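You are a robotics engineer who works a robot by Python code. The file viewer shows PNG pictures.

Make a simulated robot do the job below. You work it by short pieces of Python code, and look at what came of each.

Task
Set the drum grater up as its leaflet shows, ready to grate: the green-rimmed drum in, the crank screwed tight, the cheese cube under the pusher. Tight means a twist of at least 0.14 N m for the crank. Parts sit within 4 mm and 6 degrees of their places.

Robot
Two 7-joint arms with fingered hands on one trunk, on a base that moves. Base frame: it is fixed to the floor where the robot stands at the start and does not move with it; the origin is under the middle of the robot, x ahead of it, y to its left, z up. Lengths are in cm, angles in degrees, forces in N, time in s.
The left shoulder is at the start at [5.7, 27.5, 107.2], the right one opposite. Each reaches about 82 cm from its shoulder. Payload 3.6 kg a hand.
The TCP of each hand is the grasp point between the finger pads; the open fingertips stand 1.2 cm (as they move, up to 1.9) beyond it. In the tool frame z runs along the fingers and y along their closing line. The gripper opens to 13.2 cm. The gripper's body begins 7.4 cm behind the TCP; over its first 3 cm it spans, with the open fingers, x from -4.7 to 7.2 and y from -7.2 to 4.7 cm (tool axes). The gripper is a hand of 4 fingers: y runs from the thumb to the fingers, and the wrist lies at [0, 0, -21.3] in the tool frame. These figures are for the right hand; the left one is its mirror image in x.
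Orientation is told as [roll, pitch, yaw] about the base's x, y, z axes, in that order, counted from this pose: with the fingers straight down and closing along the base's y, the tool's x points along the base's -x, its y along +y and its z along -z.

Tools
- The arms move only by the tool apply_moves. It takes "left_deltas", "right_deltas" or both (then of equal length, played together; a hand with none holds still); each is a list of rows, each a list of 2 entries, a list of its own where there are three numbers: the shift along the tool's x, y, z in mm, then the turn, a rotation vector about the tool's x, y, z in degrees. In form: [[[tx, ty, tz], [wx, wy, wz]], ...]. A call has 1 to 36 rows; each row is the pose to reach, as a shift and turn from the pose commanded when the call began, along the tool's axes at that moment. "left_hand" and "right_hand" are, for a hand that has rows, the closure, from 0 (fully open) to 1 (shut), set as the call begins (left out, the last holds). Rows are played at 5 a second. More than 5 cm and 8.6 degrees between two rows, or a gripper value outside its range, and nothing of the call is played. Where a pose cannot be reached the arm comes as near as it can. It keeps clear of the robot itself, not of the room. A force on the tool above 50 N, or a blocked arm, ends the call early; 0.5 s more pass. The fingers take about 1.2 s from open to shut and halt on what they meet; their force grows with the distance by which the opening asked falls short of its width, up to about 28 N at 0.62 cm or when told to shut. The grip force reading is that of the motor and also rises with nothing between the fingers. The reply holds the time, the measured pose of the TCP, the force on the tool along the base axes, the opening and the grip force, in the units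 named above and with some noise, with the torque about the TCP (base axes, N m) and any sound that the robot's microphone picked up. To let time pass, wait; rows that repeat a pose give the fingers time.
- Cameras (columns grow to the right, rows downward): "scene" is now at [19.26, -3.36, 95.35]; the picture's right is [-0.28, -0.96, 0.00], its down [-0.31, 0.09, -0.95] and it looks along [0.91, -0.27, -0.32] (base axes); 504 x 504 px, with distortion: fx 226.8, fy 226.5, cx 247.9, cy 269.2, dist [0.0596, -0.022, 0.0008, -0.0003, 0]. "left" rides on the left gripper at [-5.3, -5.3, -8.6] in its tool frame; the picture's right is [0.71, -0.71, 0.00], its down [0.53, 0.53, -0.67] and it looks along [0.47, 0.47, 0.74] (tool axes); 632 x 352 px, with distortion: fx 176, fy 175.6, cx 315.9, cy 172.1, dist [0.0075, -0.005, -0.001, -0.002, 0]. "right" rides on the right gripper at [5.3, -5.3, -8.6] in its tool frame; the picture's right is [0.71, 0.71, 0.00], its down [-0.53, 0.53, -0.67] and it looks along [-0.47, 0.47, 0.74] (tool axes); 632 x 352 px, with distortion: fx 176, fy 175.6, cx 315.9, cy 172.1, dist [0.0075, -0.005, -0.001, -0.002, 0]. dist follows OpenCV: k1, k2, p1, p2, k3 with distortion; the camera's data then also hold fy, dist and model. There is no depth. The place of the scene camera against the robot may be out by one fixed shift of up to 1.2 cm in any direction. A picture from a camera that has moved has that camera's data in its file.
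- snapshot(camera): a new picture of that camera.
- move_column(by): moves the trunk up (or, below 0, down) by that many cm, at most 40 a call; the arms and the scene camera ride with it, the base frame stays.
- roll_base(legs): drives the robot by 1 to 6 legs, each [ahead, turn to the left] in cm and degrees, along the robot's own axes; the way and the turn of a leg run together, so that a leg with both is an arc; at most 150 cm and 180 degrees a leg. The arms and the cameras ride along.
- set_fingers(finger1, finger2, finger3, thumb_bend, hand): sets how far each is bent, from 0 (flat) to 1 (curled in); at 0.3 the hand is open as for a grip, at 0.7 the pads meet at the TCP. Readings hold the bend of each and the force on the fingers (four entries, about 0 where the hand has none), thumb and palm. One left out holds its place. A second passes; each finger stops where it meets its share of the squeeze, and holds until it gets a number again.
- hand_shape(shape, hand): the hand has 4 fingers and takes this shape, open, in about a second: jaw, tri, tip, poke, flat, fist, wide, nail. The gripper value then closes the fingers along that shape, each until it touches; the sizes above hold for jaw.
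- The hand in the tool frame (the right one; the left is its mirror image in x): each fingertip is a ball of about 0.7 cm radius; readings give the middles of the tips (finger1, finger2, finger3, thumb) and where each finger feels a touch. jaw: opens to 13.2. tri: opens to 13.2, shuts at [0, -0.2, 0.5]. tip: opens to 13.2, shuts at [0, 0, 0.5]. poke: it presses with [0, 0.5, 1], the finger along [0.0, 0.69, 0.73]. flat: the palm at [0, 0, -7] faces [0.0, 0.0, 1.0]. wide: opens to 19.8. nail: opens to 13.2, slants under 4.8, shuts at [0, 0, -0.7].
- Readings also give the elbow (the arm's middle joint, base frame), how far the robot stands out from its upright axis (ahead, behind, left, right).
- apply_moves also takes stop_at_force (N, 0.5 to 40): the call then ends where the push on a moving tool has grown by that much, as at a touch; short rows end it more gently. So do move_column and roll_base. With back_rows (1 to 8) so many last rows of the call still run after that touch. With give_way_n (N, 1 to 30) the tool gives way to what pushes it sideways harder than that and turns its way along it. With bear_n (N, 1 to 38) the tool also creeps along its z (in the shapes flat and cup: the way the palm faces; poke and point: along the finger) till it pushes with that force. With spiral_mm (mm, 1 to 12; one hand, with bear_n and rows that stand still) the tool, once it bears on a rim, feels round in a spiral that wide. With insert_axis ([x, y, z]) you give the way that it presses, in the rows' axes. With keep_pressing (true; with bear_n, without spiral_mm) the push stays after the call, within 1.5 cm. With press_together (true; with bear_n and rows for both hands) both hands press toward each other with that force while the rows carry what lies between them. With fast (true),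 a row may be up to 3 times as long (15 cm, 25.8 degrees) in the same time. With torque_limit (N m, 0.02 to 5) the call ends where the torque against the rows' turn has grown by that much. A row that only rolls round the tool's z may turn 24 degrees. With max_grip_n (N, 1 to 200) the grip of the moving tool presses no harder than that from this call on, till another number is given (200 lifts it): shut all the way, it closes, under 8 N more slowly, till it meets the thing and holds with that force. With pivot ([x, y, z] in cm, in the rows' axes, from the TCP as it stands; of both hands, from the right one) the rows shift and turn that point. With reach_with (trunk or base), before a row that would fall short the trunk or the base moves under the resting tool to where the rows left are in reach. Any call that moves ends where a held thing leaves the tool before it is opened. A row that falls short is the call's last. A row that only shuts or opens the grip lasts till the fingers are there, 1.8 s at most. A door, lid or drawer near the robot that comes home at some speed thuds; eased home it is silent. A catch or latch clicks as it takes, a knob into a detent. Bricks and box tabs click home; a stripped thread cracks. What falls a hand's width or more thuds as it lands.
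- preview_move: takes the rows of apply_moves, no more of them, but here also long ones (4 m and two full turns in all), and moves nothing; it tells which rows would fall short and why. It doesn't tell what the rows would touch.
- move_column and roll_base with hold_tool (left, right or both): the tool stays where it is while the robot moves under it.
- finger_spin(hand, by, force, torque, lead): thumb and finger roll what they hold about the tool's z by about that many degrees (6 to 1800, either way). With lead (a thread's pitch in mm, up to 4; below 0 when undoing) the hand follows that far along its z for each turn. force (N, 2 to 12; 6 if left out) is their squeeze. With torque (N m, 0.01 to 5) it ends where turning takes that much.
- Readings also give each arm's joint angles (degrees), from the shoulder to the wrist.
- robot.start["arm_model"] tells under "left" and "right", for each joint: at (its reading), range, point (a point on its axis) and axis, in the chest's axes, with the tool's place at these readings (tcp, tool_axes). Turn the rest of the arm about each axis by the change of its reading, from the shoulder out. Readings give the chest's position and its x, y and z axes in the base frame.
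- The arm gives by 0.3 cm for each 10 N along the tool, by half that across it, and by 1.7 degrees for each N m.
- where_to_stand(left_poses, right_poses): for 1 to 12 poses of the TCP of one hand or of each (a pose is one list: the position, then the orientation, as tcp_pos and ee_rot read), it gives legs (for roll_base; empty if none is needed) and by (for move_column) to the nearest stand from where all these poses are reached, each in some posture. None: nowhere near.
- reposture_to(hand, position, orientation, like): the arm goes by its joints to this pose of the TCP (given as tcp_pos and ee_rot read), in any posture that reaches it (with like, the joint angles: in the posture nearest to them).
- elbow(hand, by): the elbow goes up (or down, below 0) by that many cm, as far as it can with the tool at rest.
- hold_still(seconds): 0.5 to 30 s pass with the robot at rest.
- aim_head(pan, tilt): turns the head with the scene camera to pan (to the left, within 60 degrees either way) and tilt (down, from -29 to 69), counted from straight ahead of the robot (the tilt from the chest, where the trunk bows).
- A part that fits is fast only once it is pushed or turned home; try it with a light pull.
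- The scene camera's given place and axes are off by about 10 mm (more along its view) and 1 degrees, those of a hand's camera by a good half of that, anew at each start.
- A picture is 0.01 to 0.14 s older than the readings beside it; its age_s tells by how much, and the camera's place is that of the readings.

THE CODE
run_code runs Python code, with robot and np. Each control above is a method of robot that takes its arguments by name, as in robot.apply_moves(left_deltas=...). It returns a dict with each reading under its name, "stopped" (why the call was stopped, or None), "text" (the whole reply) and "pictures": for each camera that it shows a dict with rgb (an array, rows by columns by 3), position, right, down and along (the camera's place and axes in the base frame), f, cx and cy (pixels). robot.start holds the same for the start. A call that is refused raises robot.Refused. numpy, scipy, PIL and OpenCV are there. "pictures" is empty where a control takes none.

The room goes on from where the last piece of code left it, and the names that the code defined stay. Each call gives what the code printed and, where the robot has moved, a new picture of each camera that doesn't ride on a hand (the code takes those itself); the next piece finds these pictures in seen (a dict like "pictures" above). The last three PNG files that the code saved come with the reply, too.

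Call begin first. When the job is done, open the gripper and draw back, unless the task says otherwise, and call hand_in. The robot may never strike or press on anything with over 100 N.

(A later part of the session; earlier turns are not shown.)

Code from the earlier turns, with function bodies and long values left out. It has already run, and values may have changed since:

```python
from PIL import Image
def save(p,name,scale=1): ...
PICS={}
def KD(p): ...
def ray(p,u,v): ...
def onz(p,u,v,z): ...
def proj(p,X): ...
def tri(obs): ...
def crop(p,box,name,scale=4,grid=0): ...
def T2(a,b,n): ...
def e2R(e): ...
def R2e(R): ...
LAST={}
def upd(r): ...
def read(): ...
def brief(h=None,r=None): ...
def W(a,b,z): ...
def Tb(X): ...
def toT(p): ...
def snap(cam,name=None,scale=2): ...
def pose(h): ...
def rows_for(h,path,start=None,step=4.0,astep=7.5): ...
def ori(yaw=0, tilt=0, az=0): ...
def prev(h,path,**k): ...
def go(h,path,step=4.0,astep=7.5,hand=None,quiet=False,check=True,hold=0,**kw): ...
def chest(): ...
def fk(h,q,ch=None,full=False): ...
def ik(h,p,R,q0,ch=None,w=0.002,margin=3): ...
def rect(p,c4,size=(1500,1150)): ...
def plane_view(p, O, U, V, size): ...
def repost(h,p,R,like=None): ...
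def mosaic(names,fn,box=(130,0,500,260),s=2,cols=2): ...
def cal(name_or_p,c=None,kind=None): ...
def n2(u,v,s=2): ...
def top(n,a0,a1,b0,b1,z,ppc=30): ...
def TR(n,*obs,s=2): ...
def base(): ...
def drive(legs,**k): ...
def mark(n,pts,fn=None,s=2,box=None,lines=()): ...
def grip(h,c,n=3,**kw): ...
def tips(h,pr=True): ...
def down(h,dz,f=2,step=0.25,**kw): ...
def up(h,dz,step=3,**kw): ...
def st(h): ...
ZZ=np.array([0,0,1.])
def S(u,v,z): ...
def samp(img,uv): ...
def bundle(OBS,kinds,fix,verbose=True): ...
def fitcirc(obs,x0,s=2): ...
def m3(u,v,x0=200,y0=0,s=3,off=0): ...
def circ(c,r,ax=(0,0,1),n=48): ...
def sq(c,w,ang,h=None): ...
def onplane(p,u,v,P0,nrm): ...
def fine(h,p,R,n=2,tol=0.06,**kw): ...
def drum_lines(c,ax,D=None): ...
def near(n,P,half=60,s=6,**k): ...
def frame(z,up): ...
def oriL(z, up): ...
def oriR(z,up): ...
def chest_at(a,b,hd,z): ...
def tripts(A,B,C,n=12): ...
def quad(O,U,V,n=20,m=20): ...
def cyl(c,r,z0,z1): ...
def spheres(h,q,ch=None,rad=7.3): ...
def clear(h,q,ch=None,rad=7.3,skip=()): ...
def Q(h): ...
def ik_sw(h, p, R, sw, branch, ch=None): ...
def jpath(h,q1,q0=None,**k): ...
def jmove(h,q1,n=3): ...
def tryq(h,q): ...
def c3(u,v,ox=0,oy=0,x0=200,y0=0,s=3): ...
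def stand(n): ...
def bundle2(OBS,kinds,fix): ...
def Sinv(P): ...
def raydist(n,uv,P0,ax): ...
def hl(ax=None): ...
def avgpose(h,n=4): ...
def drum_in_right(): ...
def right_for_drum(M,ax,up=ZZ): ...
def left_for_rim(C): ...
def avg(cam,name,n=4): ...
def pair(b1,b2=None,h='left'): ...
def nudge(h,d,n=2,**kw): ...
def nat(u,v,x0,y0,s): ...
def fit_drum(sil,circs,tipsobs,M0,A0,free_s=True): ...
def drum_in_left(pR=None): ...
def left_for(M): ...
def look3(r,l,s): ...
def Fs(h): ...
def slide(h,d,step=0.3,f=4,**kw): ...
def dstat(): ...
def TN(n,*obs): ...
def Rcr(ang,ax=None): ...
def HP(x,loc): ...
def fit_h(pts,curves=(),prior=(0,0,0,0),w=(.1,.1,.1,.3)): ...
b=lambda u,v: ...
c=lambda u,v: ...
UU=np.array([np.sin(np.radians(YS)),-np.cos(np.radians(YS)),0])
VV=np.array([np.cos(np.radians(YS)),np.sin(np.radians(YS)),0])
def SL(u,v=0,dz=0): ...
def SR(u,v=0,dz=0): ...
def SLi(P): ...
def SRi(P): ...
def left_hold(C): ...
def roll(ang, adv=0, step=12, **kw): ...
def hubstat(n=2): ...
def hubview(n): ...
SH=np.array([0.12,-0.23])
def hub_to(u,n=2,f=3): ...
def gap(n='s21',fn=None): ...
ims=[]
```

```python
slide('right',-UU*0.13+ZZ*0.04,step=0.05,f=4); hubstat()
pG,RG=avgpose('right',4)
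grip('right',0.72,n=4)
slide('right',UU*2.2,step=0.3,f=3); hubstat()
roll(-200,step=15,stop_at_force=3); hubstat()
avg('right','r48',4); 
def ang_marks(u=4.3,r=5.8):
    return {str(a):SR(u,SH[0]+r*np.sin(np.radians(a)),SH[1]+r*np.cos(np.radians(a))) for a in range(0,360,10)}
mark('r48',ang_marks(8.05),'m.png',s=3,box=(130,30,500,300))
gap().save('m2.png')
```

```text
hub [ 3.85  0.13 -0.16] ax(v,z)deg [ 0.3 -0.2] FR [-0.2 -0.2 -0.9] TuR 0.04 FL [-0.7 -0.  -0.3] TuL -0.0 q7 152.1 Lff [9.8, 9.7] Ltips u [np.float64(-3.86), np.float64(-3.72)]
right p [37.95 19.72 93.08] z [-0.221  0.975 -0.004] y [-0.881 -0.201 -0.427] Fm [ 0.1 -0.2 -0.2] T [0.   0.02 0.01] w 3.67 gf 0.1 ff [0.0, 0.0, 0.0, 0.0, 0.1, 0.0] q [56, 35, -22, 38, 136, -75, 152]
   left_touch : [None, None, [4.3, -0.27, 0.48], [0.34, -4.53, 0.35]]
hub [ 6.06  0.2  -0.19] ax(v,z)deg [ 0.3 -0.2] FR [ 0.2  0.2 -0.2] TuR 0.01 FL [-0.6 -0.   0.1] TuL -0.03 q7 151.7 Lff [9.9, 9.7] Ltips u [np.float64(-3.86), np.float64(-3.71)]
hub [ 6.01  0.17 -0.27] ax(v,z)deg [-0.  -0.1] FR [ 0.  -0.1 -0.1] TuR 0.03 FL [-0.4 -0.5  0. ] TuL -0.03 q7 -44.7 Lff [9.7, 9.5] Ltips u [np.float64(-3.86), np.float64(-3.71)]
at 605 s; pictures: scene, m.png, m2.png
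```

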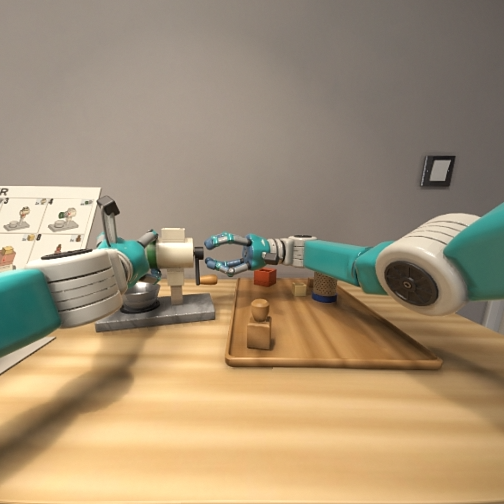

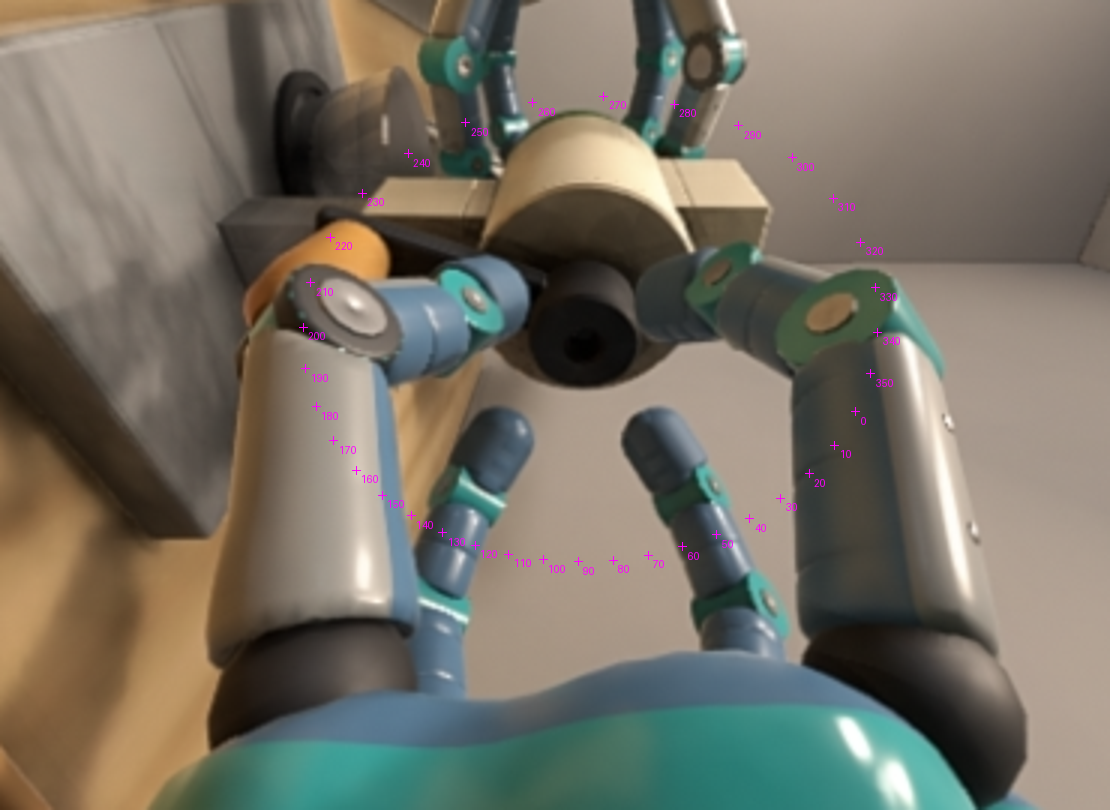

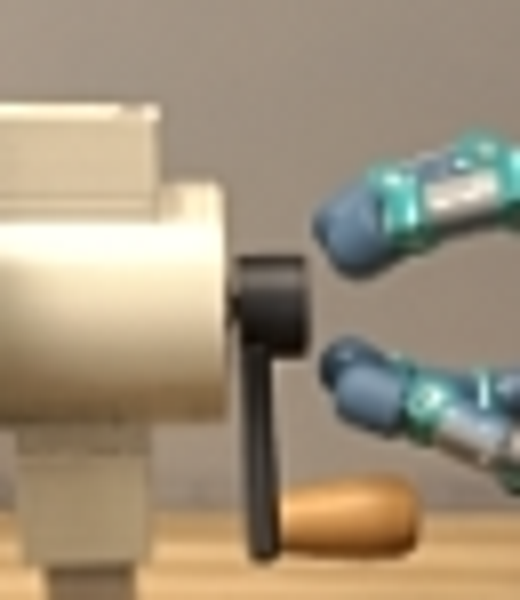

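```python
import inspect
read(); hubstat()
p,R=pose('right')
def camang():
    p,R=pose('right'); c=R@np.array([1,-1,0])/np.sqrt(2); return np.degrees(np.arctan2(c@VV,c[2]))
print(camang())
Rr=Rcr(0); c=Rr@np.array([1,-1,0])/np.sqrt(2); print('Rcr0 cam',np.degrees(np.arctan2(c@VV,c[2])))
Rr=Rcr(20); c=Rr@np.array([1,-1,0])/np.sqrt(2); print('Rcr20 cam',np.degrees(np.arctan2(c@VV,c[2])))
avg('right','r100',3)
mark('r100',ang_marks(),'a.png',s=2)
```

```text
hub [ 6.01  0.17 -0.26] ax(v,z)deg [-0.  -0.1] FR [ 0.  -0.1 -0. ] TuR -0.01 FL [-0.3  0.2  0.1] TuL -0.01 q7 -44.7 Lff [9.6, 9.6] Ltips u [np.float64(-3.86), np.float64(-3.71)]
-90.39995606914789
Rcr0 cam 2.541037858298577e-16
Rcr20 cam 19.999999999999993
at 606 s; pictures: scene, a.png
```

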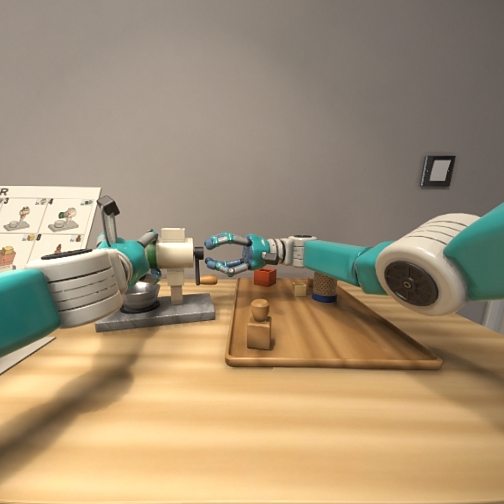

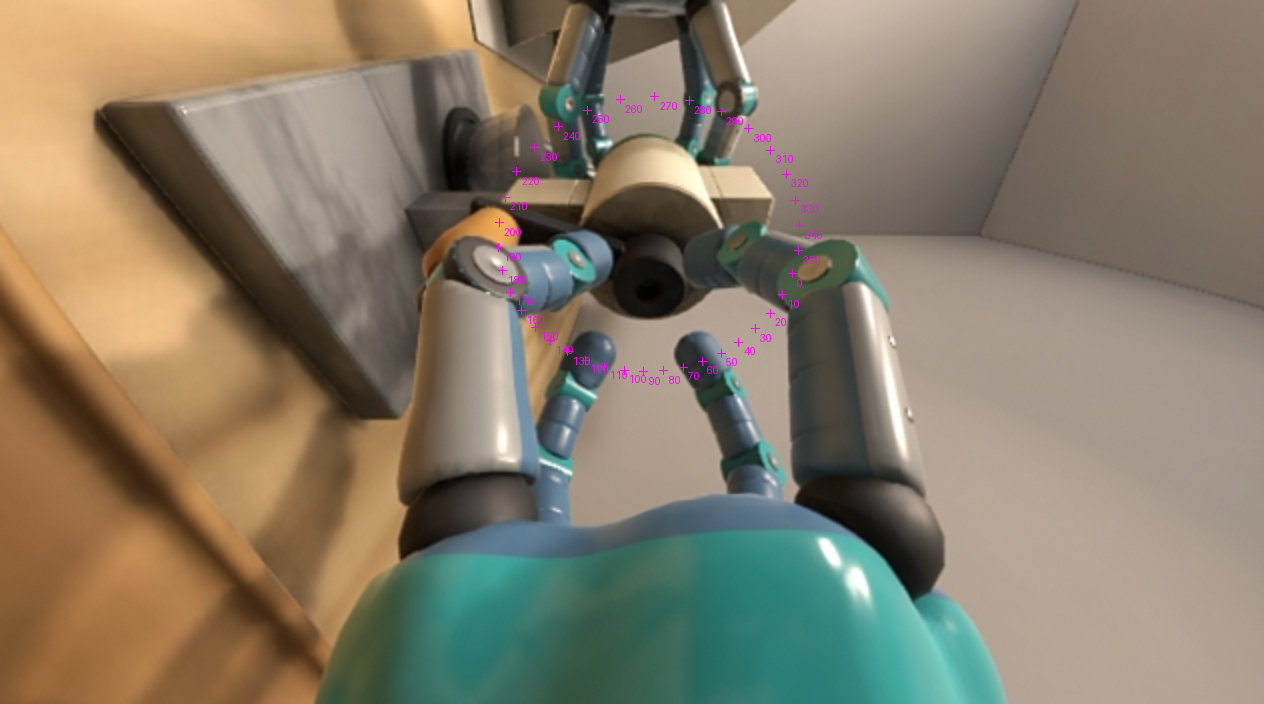

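```python
roll(25,step=8); hubstat(); print(camang())
hub_to(4.9); 
hub_to(4.0)
im=hubview('r101')
g=gap('s101')
mosaic([im,g],'a.png') if False else None
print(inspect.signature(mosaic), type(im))
im.save('a.png'); g.save('b.png')
```

```text
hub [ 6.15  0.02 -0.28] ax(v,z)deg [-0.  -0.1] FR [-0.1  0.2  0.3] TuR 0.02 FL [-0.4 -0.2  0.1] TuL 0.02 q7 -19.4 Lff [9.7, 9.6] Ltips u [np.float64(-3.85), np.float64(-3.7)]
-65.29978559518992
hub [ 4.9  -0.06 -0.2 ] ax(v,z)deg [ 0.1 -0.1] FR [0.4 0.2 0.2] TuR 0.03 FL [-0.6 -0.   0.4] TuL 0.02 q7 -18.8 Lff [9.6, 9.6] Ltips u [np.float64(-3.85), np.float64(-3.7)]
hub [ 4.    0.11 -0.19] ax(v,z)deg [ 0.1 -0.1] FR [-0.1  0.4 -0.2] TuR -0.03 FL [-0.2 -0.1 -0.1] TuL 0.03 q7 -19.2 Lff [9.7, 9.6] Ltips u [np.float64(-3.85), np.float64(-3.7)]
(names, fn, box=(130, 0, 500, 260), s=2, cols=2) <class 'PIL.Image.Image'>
at 624 s; pictures: scene, a.png, b.png
```

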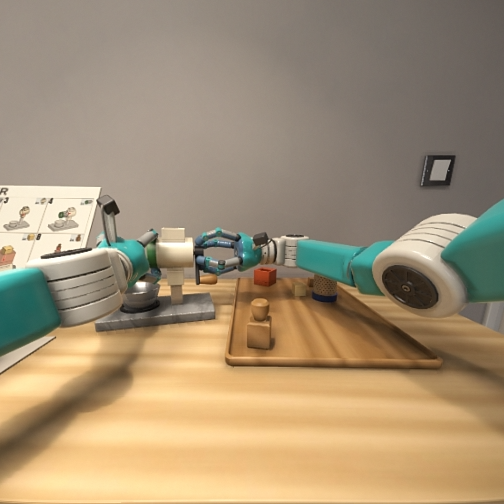

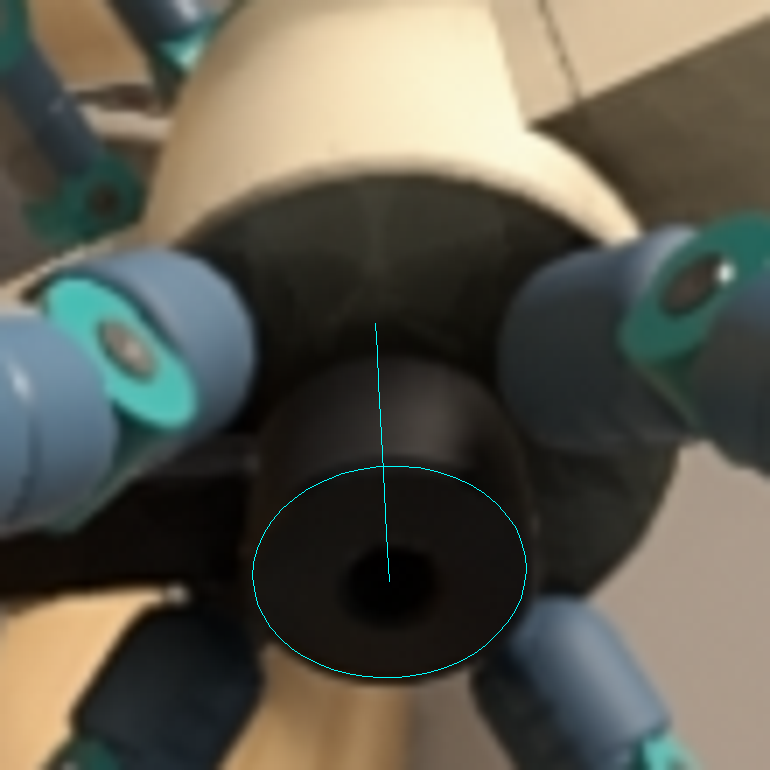

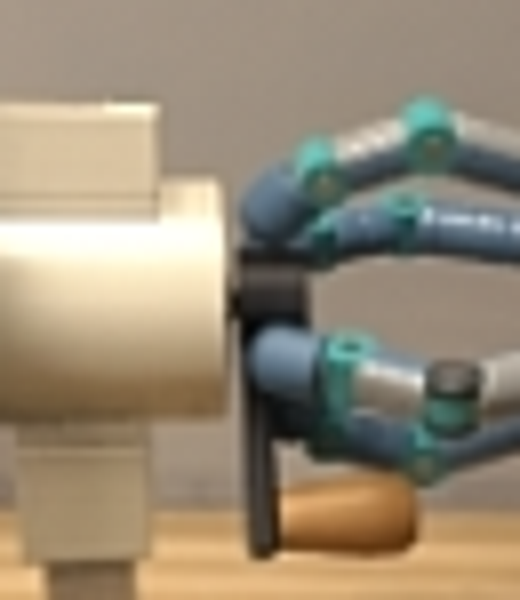

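```python
grip('right',1.0,n=6,max_grip_n=5); hubstat()
grip('right',1.0,n=3,max_grip_n=14); hubstat(); print(LAST['right_finger forces'])
r=roll(60,step=8,bear_n=2,torque_limit=0.15); hubstat(); print(camang())
```

```text
right p [37.77 19.52 92.85] z [-0.225  0.974 -0.002] y [0.914 0.211 0.347] Fm [ 0.3  0.1 -0. ] T [-0.01 -0.03 -0.04] w 2.49 gf 5.2 ff [4.2, 4.0, 3.3, 0.0, 4.5, 0.1] q [54, 30, -5, 38, 118, -80, -19]
   left_touch : [None, None, [4.29, -0.28, 0.48], [0.29, -4.51, 0.42]]
   right_touch : [[1.49, 0.08, 0.45], [0.03, 1.34, 0.49], [-1.58, -0.22, 0.69], [-0.06, -1.29, 0.53]]
hub [ 3.99  0.12 -0.19] ax(v,z)deg [-0.  -0.2] FR [0.  0.9 0.2] TuR -0.01 FL [-0.1  0.3  0.7] TuL 0.01 q7 -19.3 Lff [9.4, 10.0] Ltips u [np.float64(-3.85), np.float64(-3.71)]
right p [37.76 19.53 92.85] z [-0.223  0.975 -0.003] y [0.914 0.21  0.347] Fm [0.6 0.6 0.6] T [-0.05 -0.05  0.  ] w 2.38 gf 13.6 ff [12.0, 11.4, 9.8, 0.1, 14.0, 0.0] q [54, 30, -5, 38, 118, -80, -19]
   left_touch : [None, None, [4.3, -0.31, 0.47], [0.26, -4.6, 0.41]]
   right_touch : [[1.43, 0.05, 0.36], [-0.03, 1.32, 0.5], [-1.56, -0.22, 0.99], [0.01, -1.3, 0.41]]
hub [ 3.98  0.13 -0.19] ax(v,z)deg [ 0.2 -0.2] FR [-0.3  0.7  0.6] TuR 0.03 FL [0.2 0.4 0.3] TuL 0.0 q7 -19.2 Lff [8.9, 9.9] Ltips u [np.float64(-3.84), np.float64(-3.7)]
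[11.9, 11.3, 9.6, 0.1, 13.9, 0.0]
hub [ 3.94 -0.07 -0.34] ax(v,z)deg [ 0.1 -0.1] FR [ 2.1 -0.7 -0.7] TuR 0.04 FL [-2.5  0.5  0.3] TuL -0.03 q7 40.4 Lff [10.1, 10.4] Ltips u [np.float64(-3.89), np.float64(-3.75)]
-5.7000041081390975
at 633 s; pictures: scene
```

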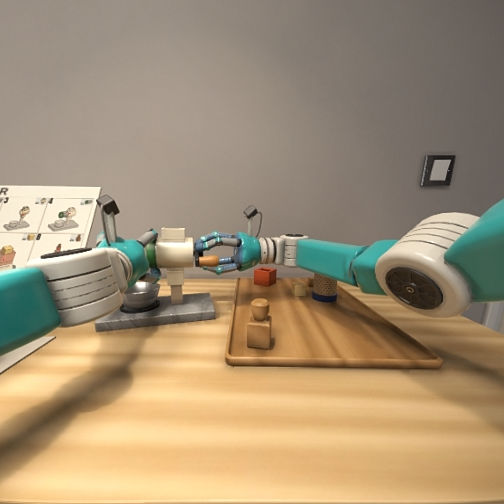

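```python
r=roll(60,step=8,bear_n=2,torque_limit=0.15); hubstat(); print(camang())
if not r['stopped']:
    r=roll(60,step=8,bear_n=2,torque_limit=0.15); hubstat(); print(camang())
gap('s102').save('b.png')
```

```text
hub [ 3.84 -0.11 -0.42] ax(v,z)deg [-0.1  0. ] FR [ 1.  -1.2 -0.3] TuR -0.01 FL [-0.9  1.2 -0.1] TuL -0.02 q7 99.2 Lff [10.0, 9.8] Ltips u [np.float64(-3.86), np.float64(-3.72)]
54.39991904136289
hub [ 3.84  0.14 -0.29] ax(v,z)deg [0.  0.2] FR [ 1.3 -0.6  1.4] TuR 0.06 FL [-0.7  0.1 -0.1] TuL -0.04 q7 158.2 Lff [9.9, 8.6] Ltips u [np.float64(-3.93), np.float64(-3.63)]
114.80086251264368
at 639 s; pictures: scene, b.png
```

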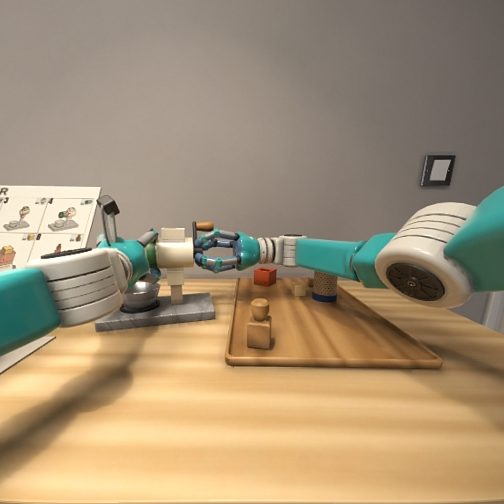

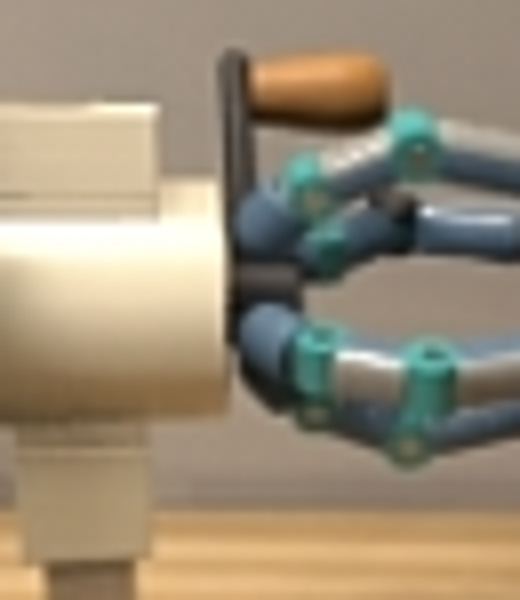

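```python
grip('right',0.72,n=5); hubstat()
slide('right',UU*2.2,step=0.4,f=3); hubstat()
gap('s103').save('b.png')
avg('right','r103',3)
mark('r103',ang_marks(),'a.png',s=2)
```

```text
right p [37.9  19.77 92.88] z [-0.227  0.974 -0.001] y [-0.913 -0.213 -0.347] Fm [-0.1 -0.7  0.5] T [-0.02 -0.02  0.03] w 3.77 gf 0.1 ff [0.0, 0.1, 0.1, 0.1, 0.0, 0.0] q [56, 33, -15, 36, 128, -78, 158]
   left_touch : [None, None, [4.21, -0.35, 0.55], [0.3, -4.65, 0.25]]
hub [ 3.78  0.07 -0.33] ax(v,z)deg [-0. -0.] FR [ 0.4  0.2 -0.3] TuR 0.01 FL [ 0.3 -0.1  0.4] TuL -0.02 q7 158.4 Lff [9.0, 8.7] Ltips u [np.float64(-3.92), np.float64(-3.61)]
hub [ 5.75  0.06 -0.44] ax(v,z)deg [-0. -0.] FR [-0.1  0.  -0. ] TuR -0.03 FL [ 0.3 -0.  -0.1] TuL 0.01 q7 158.2 Lff [9.1, 8.7] Ltips u [np.float64(-3.92), np.float64(-3.61)]
at 645 s; pictures: scene, b.png, a.png
```

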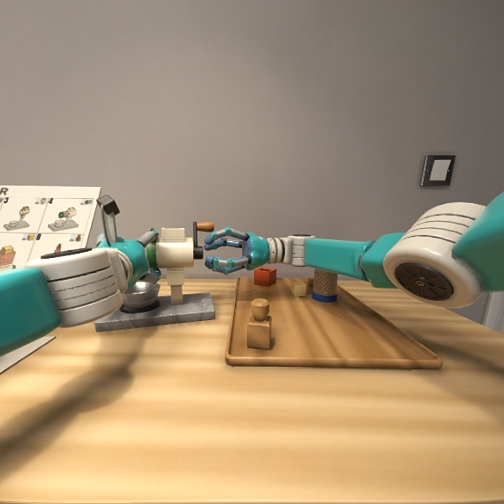

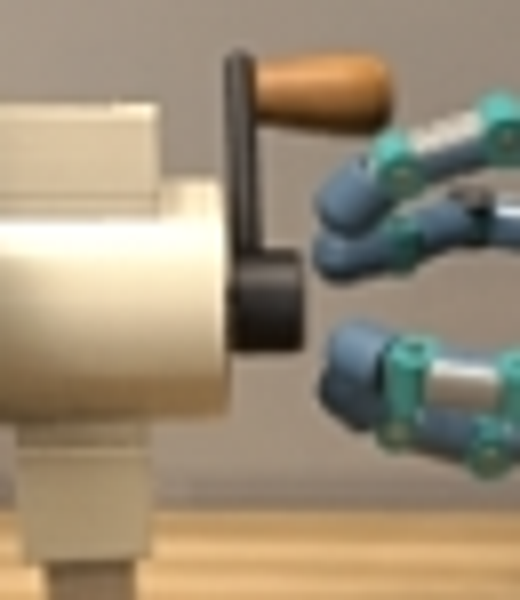

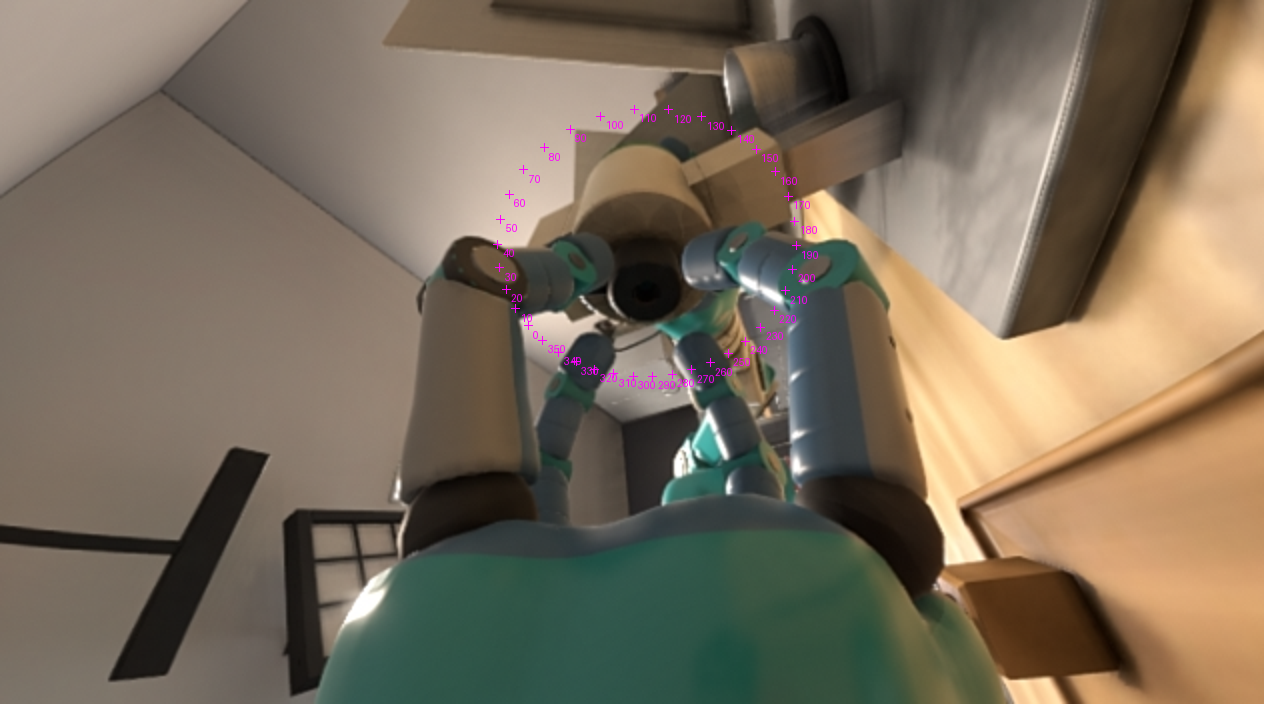

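```python
hub_to(6.6)
r=roll(-90,step=12,torque_limit=0.2); hubstat(); print(camang())
r=roll(-90,step=12,torque_limit=0.2); hubstat(); print(camang())
hub_to(6.0)
avg('right','r104',3)
mark('r104',ang_marks(u=4.2),'a.png',s=2)
gap('s104').save('b.png')
```

```text
hub [ 6.54  0.01 -0.24] ax(v,z)deg [-0. -0.] FR [ 0.1  0.2 -0. ] TuR -0.0 FL [-0.1 -0.1 -0.4] TuL -0.02 q7 158.4 Lff [8.9, 8.7] Ltips u [np.float64(-3.92), np.float64(-3.61)]
hub [ 6.45  0.17 -0.25] ax(v,z)deg [ 0.1 -0.1] FR [-0.  -0.  -0.1] TuR -0.06 FL [-0.  -0.1  0. ] TuL -0.02 q7 70.4 Lff [9.0, 8.7] Ltips u [np.float64(-3.92), np.float64(-3.61)]
24.800098890130965
hub [ 6.51  0.13 -0.24] ax(v,z)deg [0.  0.1] FR [-0.4  0.3  0.1] TuR -0.01 FL [ 0.2 -0.1  0.1] TuL -0.02 q7 -18.8 Lff [9.0, 8.6] Ltips u [np.float64(-3.92), np.float64(-3.61)]
-65.09962328633742
hub [ 5.89  0.04 -0.28] ax(v,z)deg [0.  0.1] FR [0.2 0.1 0.3] TuR -0.03 FL [-0.   0.2  0. ] TuL 0.0 q7 -18.7 Lff [9.1, 8.8] Ltips u [np.float64(-3.92), np.float64(-3.61)]
at 665 s; pictures: scene, a.png, b.png
```

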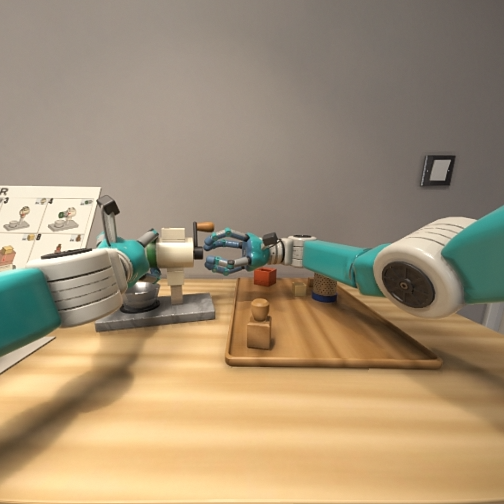

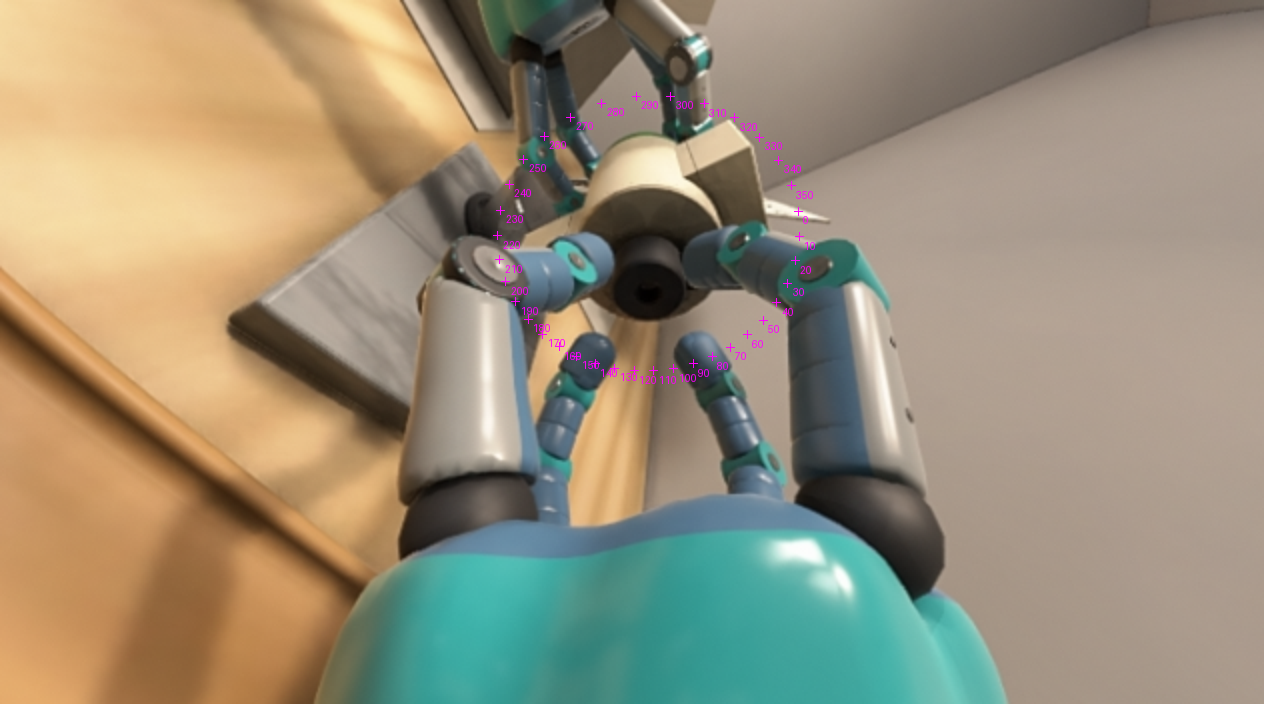

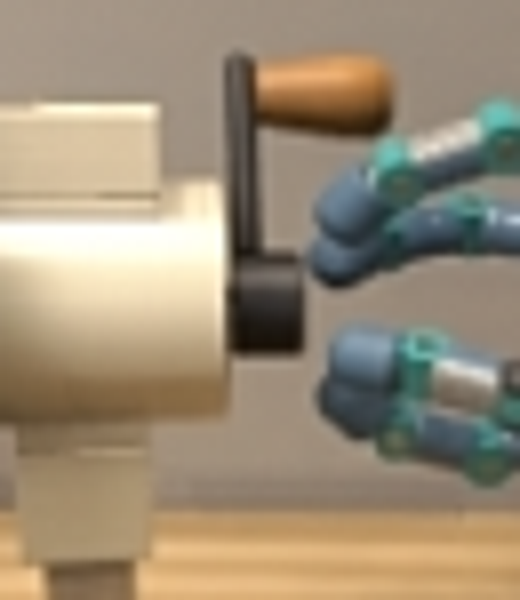

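```python
hub_to(4.8); hub_to(4.0)
hubview('r105').save('a.png')
grip('right',1.0,n=6,max_grip_n=5); hubstat()
grip('right',1.0,n=3,max_grip_n=14); hubstat(); print(LAST['right_finger forces'])
for k in range(3):
    r=roll(40,step=5,bear_n=1.5,torque_limit=0.15); hubstat(); print(camang())
    if r['stopped']: break
gap('s105').save('b.png')
```

```text
hub [ 4.72  0.1  -0.2 ] ax(v,z)deg [0.1 0.1] FR [-0.  -0.1  0. ] TuR 0.01 FL [-0.1 -0.5  0.1] TuL -0.02 q7 -17.9 Lff [9.0, 8.7] Ltips u [np.float64(-3.92), np.float64(-3.61)]
hub [ 4.05 -0.   -0.17] ax(v,z)deg [0.1 0.1] FR [ 0.2  0.1 -0.2] TuR 0.0 FL [ 0.1 -0.4 -0.2] TuL -0.02 q7 -18.0 Lff [9.0, 8.8] Ltips u [np.float64(-3.92), np.float64(-3.61)]
right p [37.64 19.45 92.86] z [-0.227  0.974  0.002] y [0.915 0.213 0.344] Fm [-0.1 -0.  -0.2] T [0.04 0.02 0.01] w 2.36 gf 5.0 ff [4.1, 4.2, 4.1, 0.0, 4.6, 0.0] q [54, 28, 2, 38, 112, -82, -18]
   left_touch : [None, None, [4.21, -0.27, 0.59], [0.3, -4.72, 0.36]]
   right_touch : [[1.29, 0.01, 0.46], [0.03, 1.56, 0.48], [-1.34, -0.05, 0.37], [0.01, -1.23, 0.44]]
hub [ 4.04 -0.01 -0.17] ax(v,z)deg [0.  0.1] FR [-0.1 -0.  -0.2] TuR 0.01 FL [-0.  -0.2  0.3] TuL 0.02 q7 -18.0 Lff [8.9, 8.7] Ltips u [np.float64(-3.92), np.float64(-3.61)]
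right p [37.64 19.46 92.85] z [-0.224  0.975  0.002] y [0.915 0.209 0.345] Fm [-0.6  0.4  0. ] T [-0.01 -0.04  0.01] w 2.22 gf 13.8 ff [11.6, 12.2, 11.8, 0.0, 12.8, 0.1] q [54, 28, 2, 38, 112, -82, -18]
   left_touch : [None, None, [4.24, -0.35, 0.57], [0.24, -4.75, 0.32]]
   right_touch : [[1.27, 0.04, 0.39], [0.03, 1.5, 0.55], [-1.39, 0.04, 0.4], [0.02, -1.22, 0.55]]
hub [ 4.02 -0.01 -0.18] ax(v,z)deg [0.2 0.2] FR [-1.  -0.7 -0.4] TuR 0.03 FL [ 0.5 -0.3 -0.1] TuL 0.0 q7 -18.1 Lff [9.0, 8.6] Ltips u [np.float64(-3.91), np.float64(-3.6)]
[11.8, 12.1, 12.0, 0.1, 12.8, 0.0]
hub [ 3.7   0.17 -0.14] ax(v,z)deg [-0.2  0.2] FR [ 1.8 -0.5  0.2] TuR 0.05 FL [-1.7 -0.3 -0.1] TuL -0.03 q7 21.8 Lff [10.2, 9.7] Ltips u [np.float64(-3.87), np.float64(-3.66)]
-25.20074627134857
hub [ 3.68  0.15 -0.19] ax(v,z)deg [0.1 0. ] FR [ 1.8 -0.3  1.2] TuR 0.03 FL [-1.4  0.4 -0.1] TuL -0.04 q7 61.5 Lff [9.9, 9.5] Ltips u [np.float64(-3.87), np.float64(-3.66)]
14.499992384628742
hub [ 3.77 -0.   -0.2 ] ax(v,z)deg [0.2 0. ] FR [ 1.6 -0.1 -0.1] TuR 0.02 FL [-1.1  0.1 -0.4] TuL -0.06 q7 101.5 Lff [10.1, 9.4] Ltips u [np.float64(-3.87), np.float64(-3.66)]
54.69982416883864
at 695 s; pictures: scene, a.png, b.png
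```

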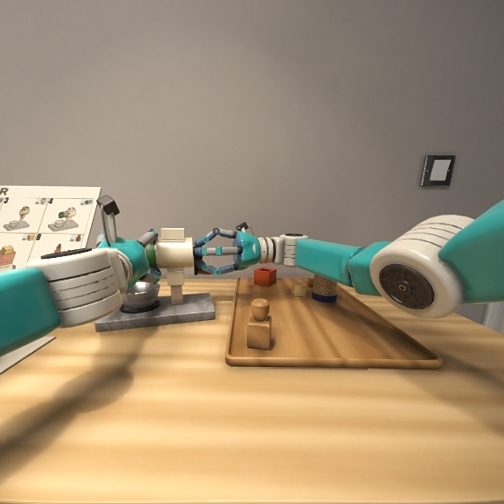

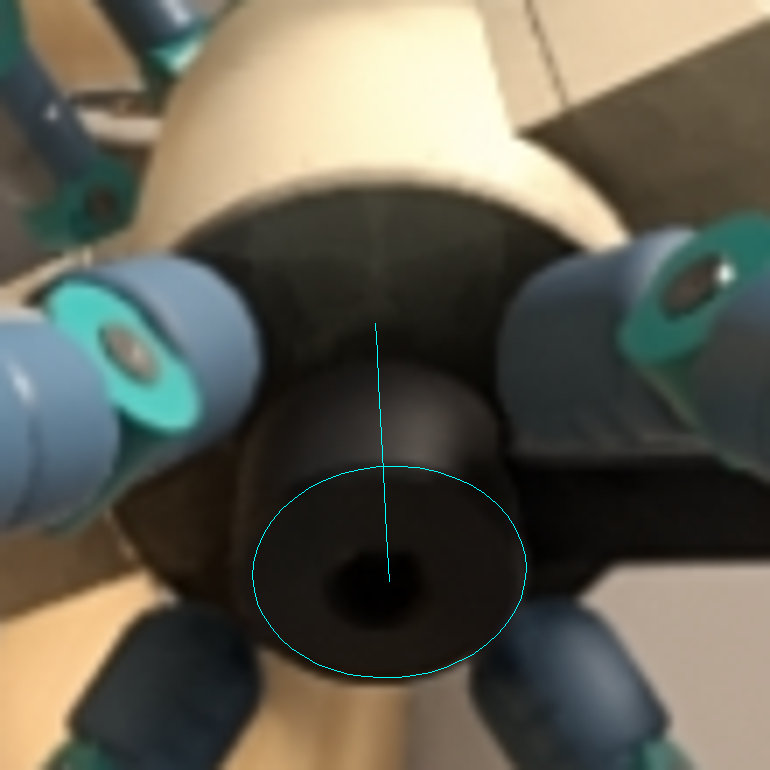

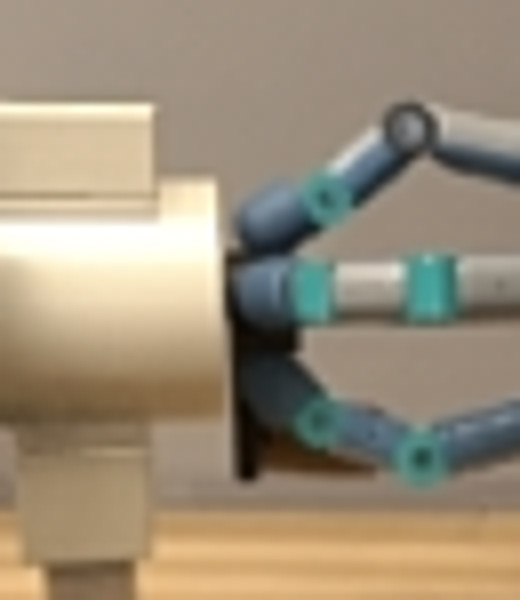

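```python
for k in range(2):
    r=roll(30,step=5,bear_n=1.0,torque_limit=0.15); hubstat(); print(camang())
    if r['stopped']: break
gap('s106').save('b.png')
```

```text
hub [ 3.79  0.03 -0.14] ax(v,z)deg [0.1 0.2] FR [ 1.1 -0.3 -0.9] TuR 0.03 FL [-0.7  0.2 -0.1] TuL -0.01 q7 130.3 Lff [9.8, 9.2] Ltips u [np.float64(-3.87), np.float64(-3.66)]
84.30042727551199
hub [ 3.77 -0.   -0.13] ax(v,z)deg [-0.1  0.2] FR [ 1.6 -0.  -0.9] TuR 0.03 FL [-1.2  0.1 -0.2] TuL -0.04 q7 159.9 Lff [9.8, 9.4] Ltips u [np.float64(-3.87), np.float64(-3.66)]
114.40067163048252
at 701 s; pictures: scene, b.png
```

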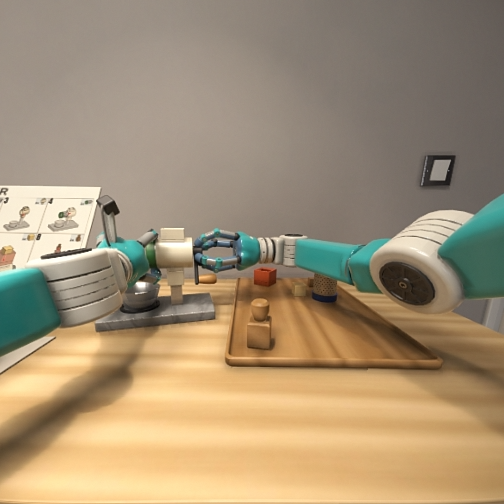

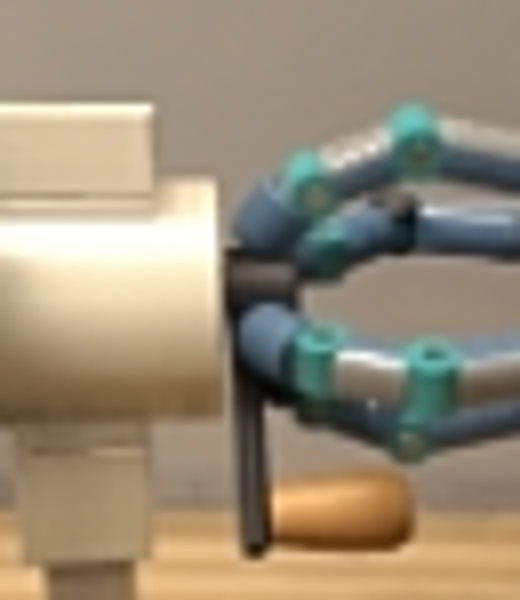

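```python
grip('right',0.72,n=5); hubstat()
slide('right',UU*2.7,step=0.4,f=3); hubstat()
g2=gap('s107')
r=roll(-90,step=12,torque_limit=0.2); 
r=roll(-90,step=12,torque_limit=0.2); hubstat(); print(camang())
hub_to(6.0)
avg('right','r107',3)
mark('r107',ang_marks(u=4.2),'a.png',s=2)
def gcrop(n): return Image.fromarray(PICS[n]['rgb'].astype(np.uint8)).crop((175,235,215,275)).resize((480,480),Image.BICUBIC)
im=Image.new('RGB',(1440,480))
for i,n in enumerate(['s101','s104','s107']): im.paste(gcrop(n),(480*i,0))
im.save('b.png')
```

```text
right p [37.81 19.88 93.02] z [-0.227  0.974  0.003] y [-0.912 -0.212 -0.352] Fm [-0.  -0.5 -0.1] T [0.03 0.01 0.01] w 3.69 gf 0.1 ff [0.1, 0.0, 0.0, 0.1, 0.1, 0.0] q [55, 30, -5, 36, 119, -80, 160]
   left_touch : [None, None, [4.32, -0.31, 0.49], [0.33, -4.64, 0.43]]
hub [ 3.66  0.02 -0.18] ax(v,z)deg [-0.1  0.2] FR [ 0.4 -0.1 -0.2] TuR -0.01 FL [ 0.1 -0.1 -0. ] TuL -0.02 q7 160.0 Lff [9.7, 9.0] Ltips u [np.float64(-3.85), np.float64(-3.64)]
hub [ 6.51 -0.09 -0.25] ax(v,z)deg [-0.1  0.2] FR [ 0.6  0.3 -0.1] TuR 0.02 FL [-0.2 -0.2  0. ] TuL -0.03 q7 159.6 Lff [9.7, 8.9] Ltips u [np.float64(-3.84), np.float64(-3.63)]
hub [ 6.6  -0.04 -0.06] ax(v,z)deg [0.2 0.1] FR [0.5 0.1 0.3] TuR -0.02 FL [ 0.4 -0.1  0.1] TuL 0.02 q7 -17.7 Lff [9.7, 8.8] Ltips u [np.float64(-3.84), np.float64(-3.63)]
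-65.49966344558388
hub [ 5.96  0.11 -0.32] ax(v,z)deg [0.1 0.1] FR [-0.1 -0.3 -0. ] TuR 0.0 FL [-0.  -0.1  0.1] TuL 0.01 q7 -17.9 Lff [9.7, 8.9] Ltips u [np.float64(-3.85), np.float64(-3.64)]
at 720 s; pictures: scene, a.png, b.png
```

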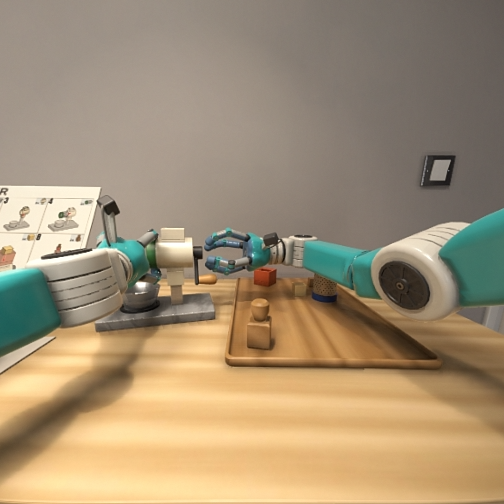

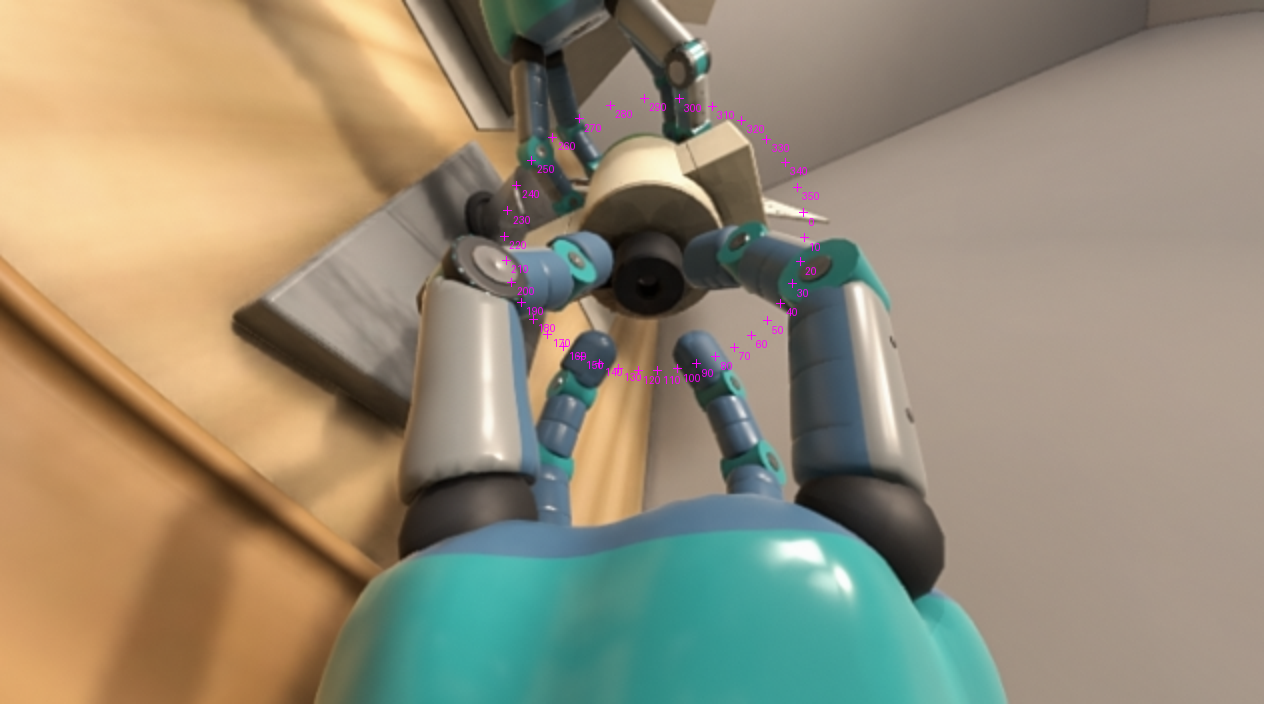

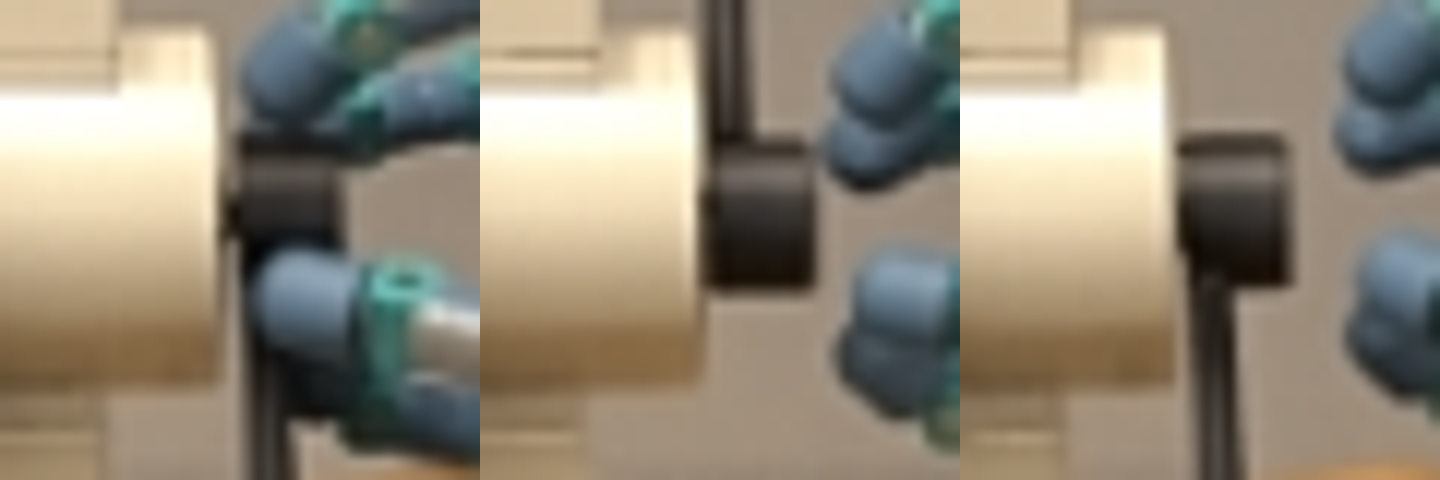

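```python
hub_to(4.7); hub_to(3.85)
hubview('r108').save('a.png')
grip('right',1.0,n=6,max_grip_n=5); hubstat()
grip('right',1.0,n=3,max_grip_n=14); hubstat(); print(LAST['right_finger forces'])
for k in range(4):
    r=roll(30,step=4,adv=0.015,torque_limit=0.15); hubstat(); print(camang())
    if r['stopped']: break
gap('s108').save('b.png')
```

```text
hub [ 4.78  0.05 -0.1 ] ax(v,z)deg [0.1 0.1] FR [ 0.3  0.  -0.2] TuR 0.05 FL [ 0.2 -0.3  0.3] TuL 0.05 q7 -17.1 Lff [9.7, 8.9] Ltips u [np.float64(-3.85), np.float64(-3.64)]
hub [ 3.76 -0.07 -0.31] ax(v,z)deg [0.4 0.1] FR [-0.3  0.3 -0.1] TuR 0.03 FL [-0.1  0.3  0.4] TuL 0.02 q7 -17.2 Lff [9.7, 8.9] Ltips u [np.float64(-3.85), np.float64(-3.64)]
right p [37.52 19.71 92.72] z [-0.222  0.975  0.001] y [0.914 0.207 0.349] Fm [ 0.4  0.  -0.2] T [-0.   -0.05 -0.01] w 2.39 gf 4.7 ff [4.7, 4.4, 4.2, 0.0, 3.8, 0.1] q [54, 26, 7, 39, 106, -84, -17]
   left_touch : [None, None, [4.34, -0.28, 0.57], [0.34, -4.52, 0.38]]
   right_touch : [[1.52, 0.02, 0.44], [0.07, 1.4, 0.54], [-1.36, -0.29, 0.66], [-0.11, -1.25, 0.44]]
hub [ 3.75 -0.07 -0.31] ax(v,z)deg [0.2 0.1] FR [-0.1  0.9  0.1] TuR 0.0 FL [-0.4  0.1 -0.3] TuL 0.02 q7 -17.3 Lff [9.4, 9.3] Ltips u [np.float64(-3.84), np.float64(-3.63)]
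right p [37.52 19.73 92.74] z [-0.222  0.975  0.   ] y [0.914 0.208 0.349] Fm [0.5 0.9 0.5] T [-0.03 -0.07 -0.01] w 2.43 gf 14.4 ff [12.0, 11.9, 10.9, 0.0, 11.5, 0.1] q [54, 26, 7, 39, 106, -84, -17]
   left_touch : [None, None, [4.28, -0.3, 0.46], [0.27, -4.65, 0.35]]
   right_touch : [[1.51, 0.02, 0.46], [0.03, 1.39, 0.43], [-1.47, -0.15, 0.63], [-0.01, -1.35, 0.55]]
hub [ 3.75 -0.07 -0.28] ax(v,z)deg [0.1 0. ] FR [-1.4  0.5 -0.1] TuR 0.02 FL [ 0.7 -0.3  0.4] TuL -0.03 q7 -17.2 Lff [9.0, 8.8] Ltips u [np.float64(-4.01), np.float64(-3.79)]
[8.9, 8.6, 8.2, 0.0, 8.7, 0.1]
hub [ 3.74 -0.1  -0.34] ax(v,z)deg [ 0.2 -0. ] FR [-0.7  0.7  1. ] TuR 0.02 FL [ 0.4  0.2 -0.4] TuL -0.01 q7 12.8 Lff [9.1, 8.9] Ltips u [np.float64(-4.01), np.float64(-3.79)]
-35.599899136091295
hub [ 3.77 -0.06 -0.29] ax(v,z)deg [-0.2 -0.1] FR [-0.  -0.2 -1.1] TuR 0.04 FL [0.4 0.  0.3] TuL -0.02 q7 42.3 Lff [9.0, 9.1] Ltips u [np.float64(-4.01), np.float64(-3.81)]
-5.600202328496844
hub [ 3.67 -0.07 -0.34] ax(v,z)deg [-0.  -0.1] FR [ 0.2 -1.4 -0.5] TuR 0.08 FL [-0.1  0.4  0.2] TuL -0.1 q7 72.1 Lff [9.2, 9.0] Ltips u [np.float64(-4.02), np.float64(-3.8)]
24.499993443796495
   stopped in row 6 (right hand): the torque grew by the amount asked; the commanded pose is now the measured one {}
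hub [ 3.8  -0.06 -0.26] ax(v,z)deg [ 0.2 -0.2] FR [-1.   0.1 -1. ] TuR 0.11 FL [-0.5  0.   0.5] TuL -0.15 q7 91.7 Lff [8.8, 9.4] Ltips u [np.float64(-3.93), np.float64(-3.73)]
43.70034846212275
at 753 s; pictures: scene, a.png, b.png
```

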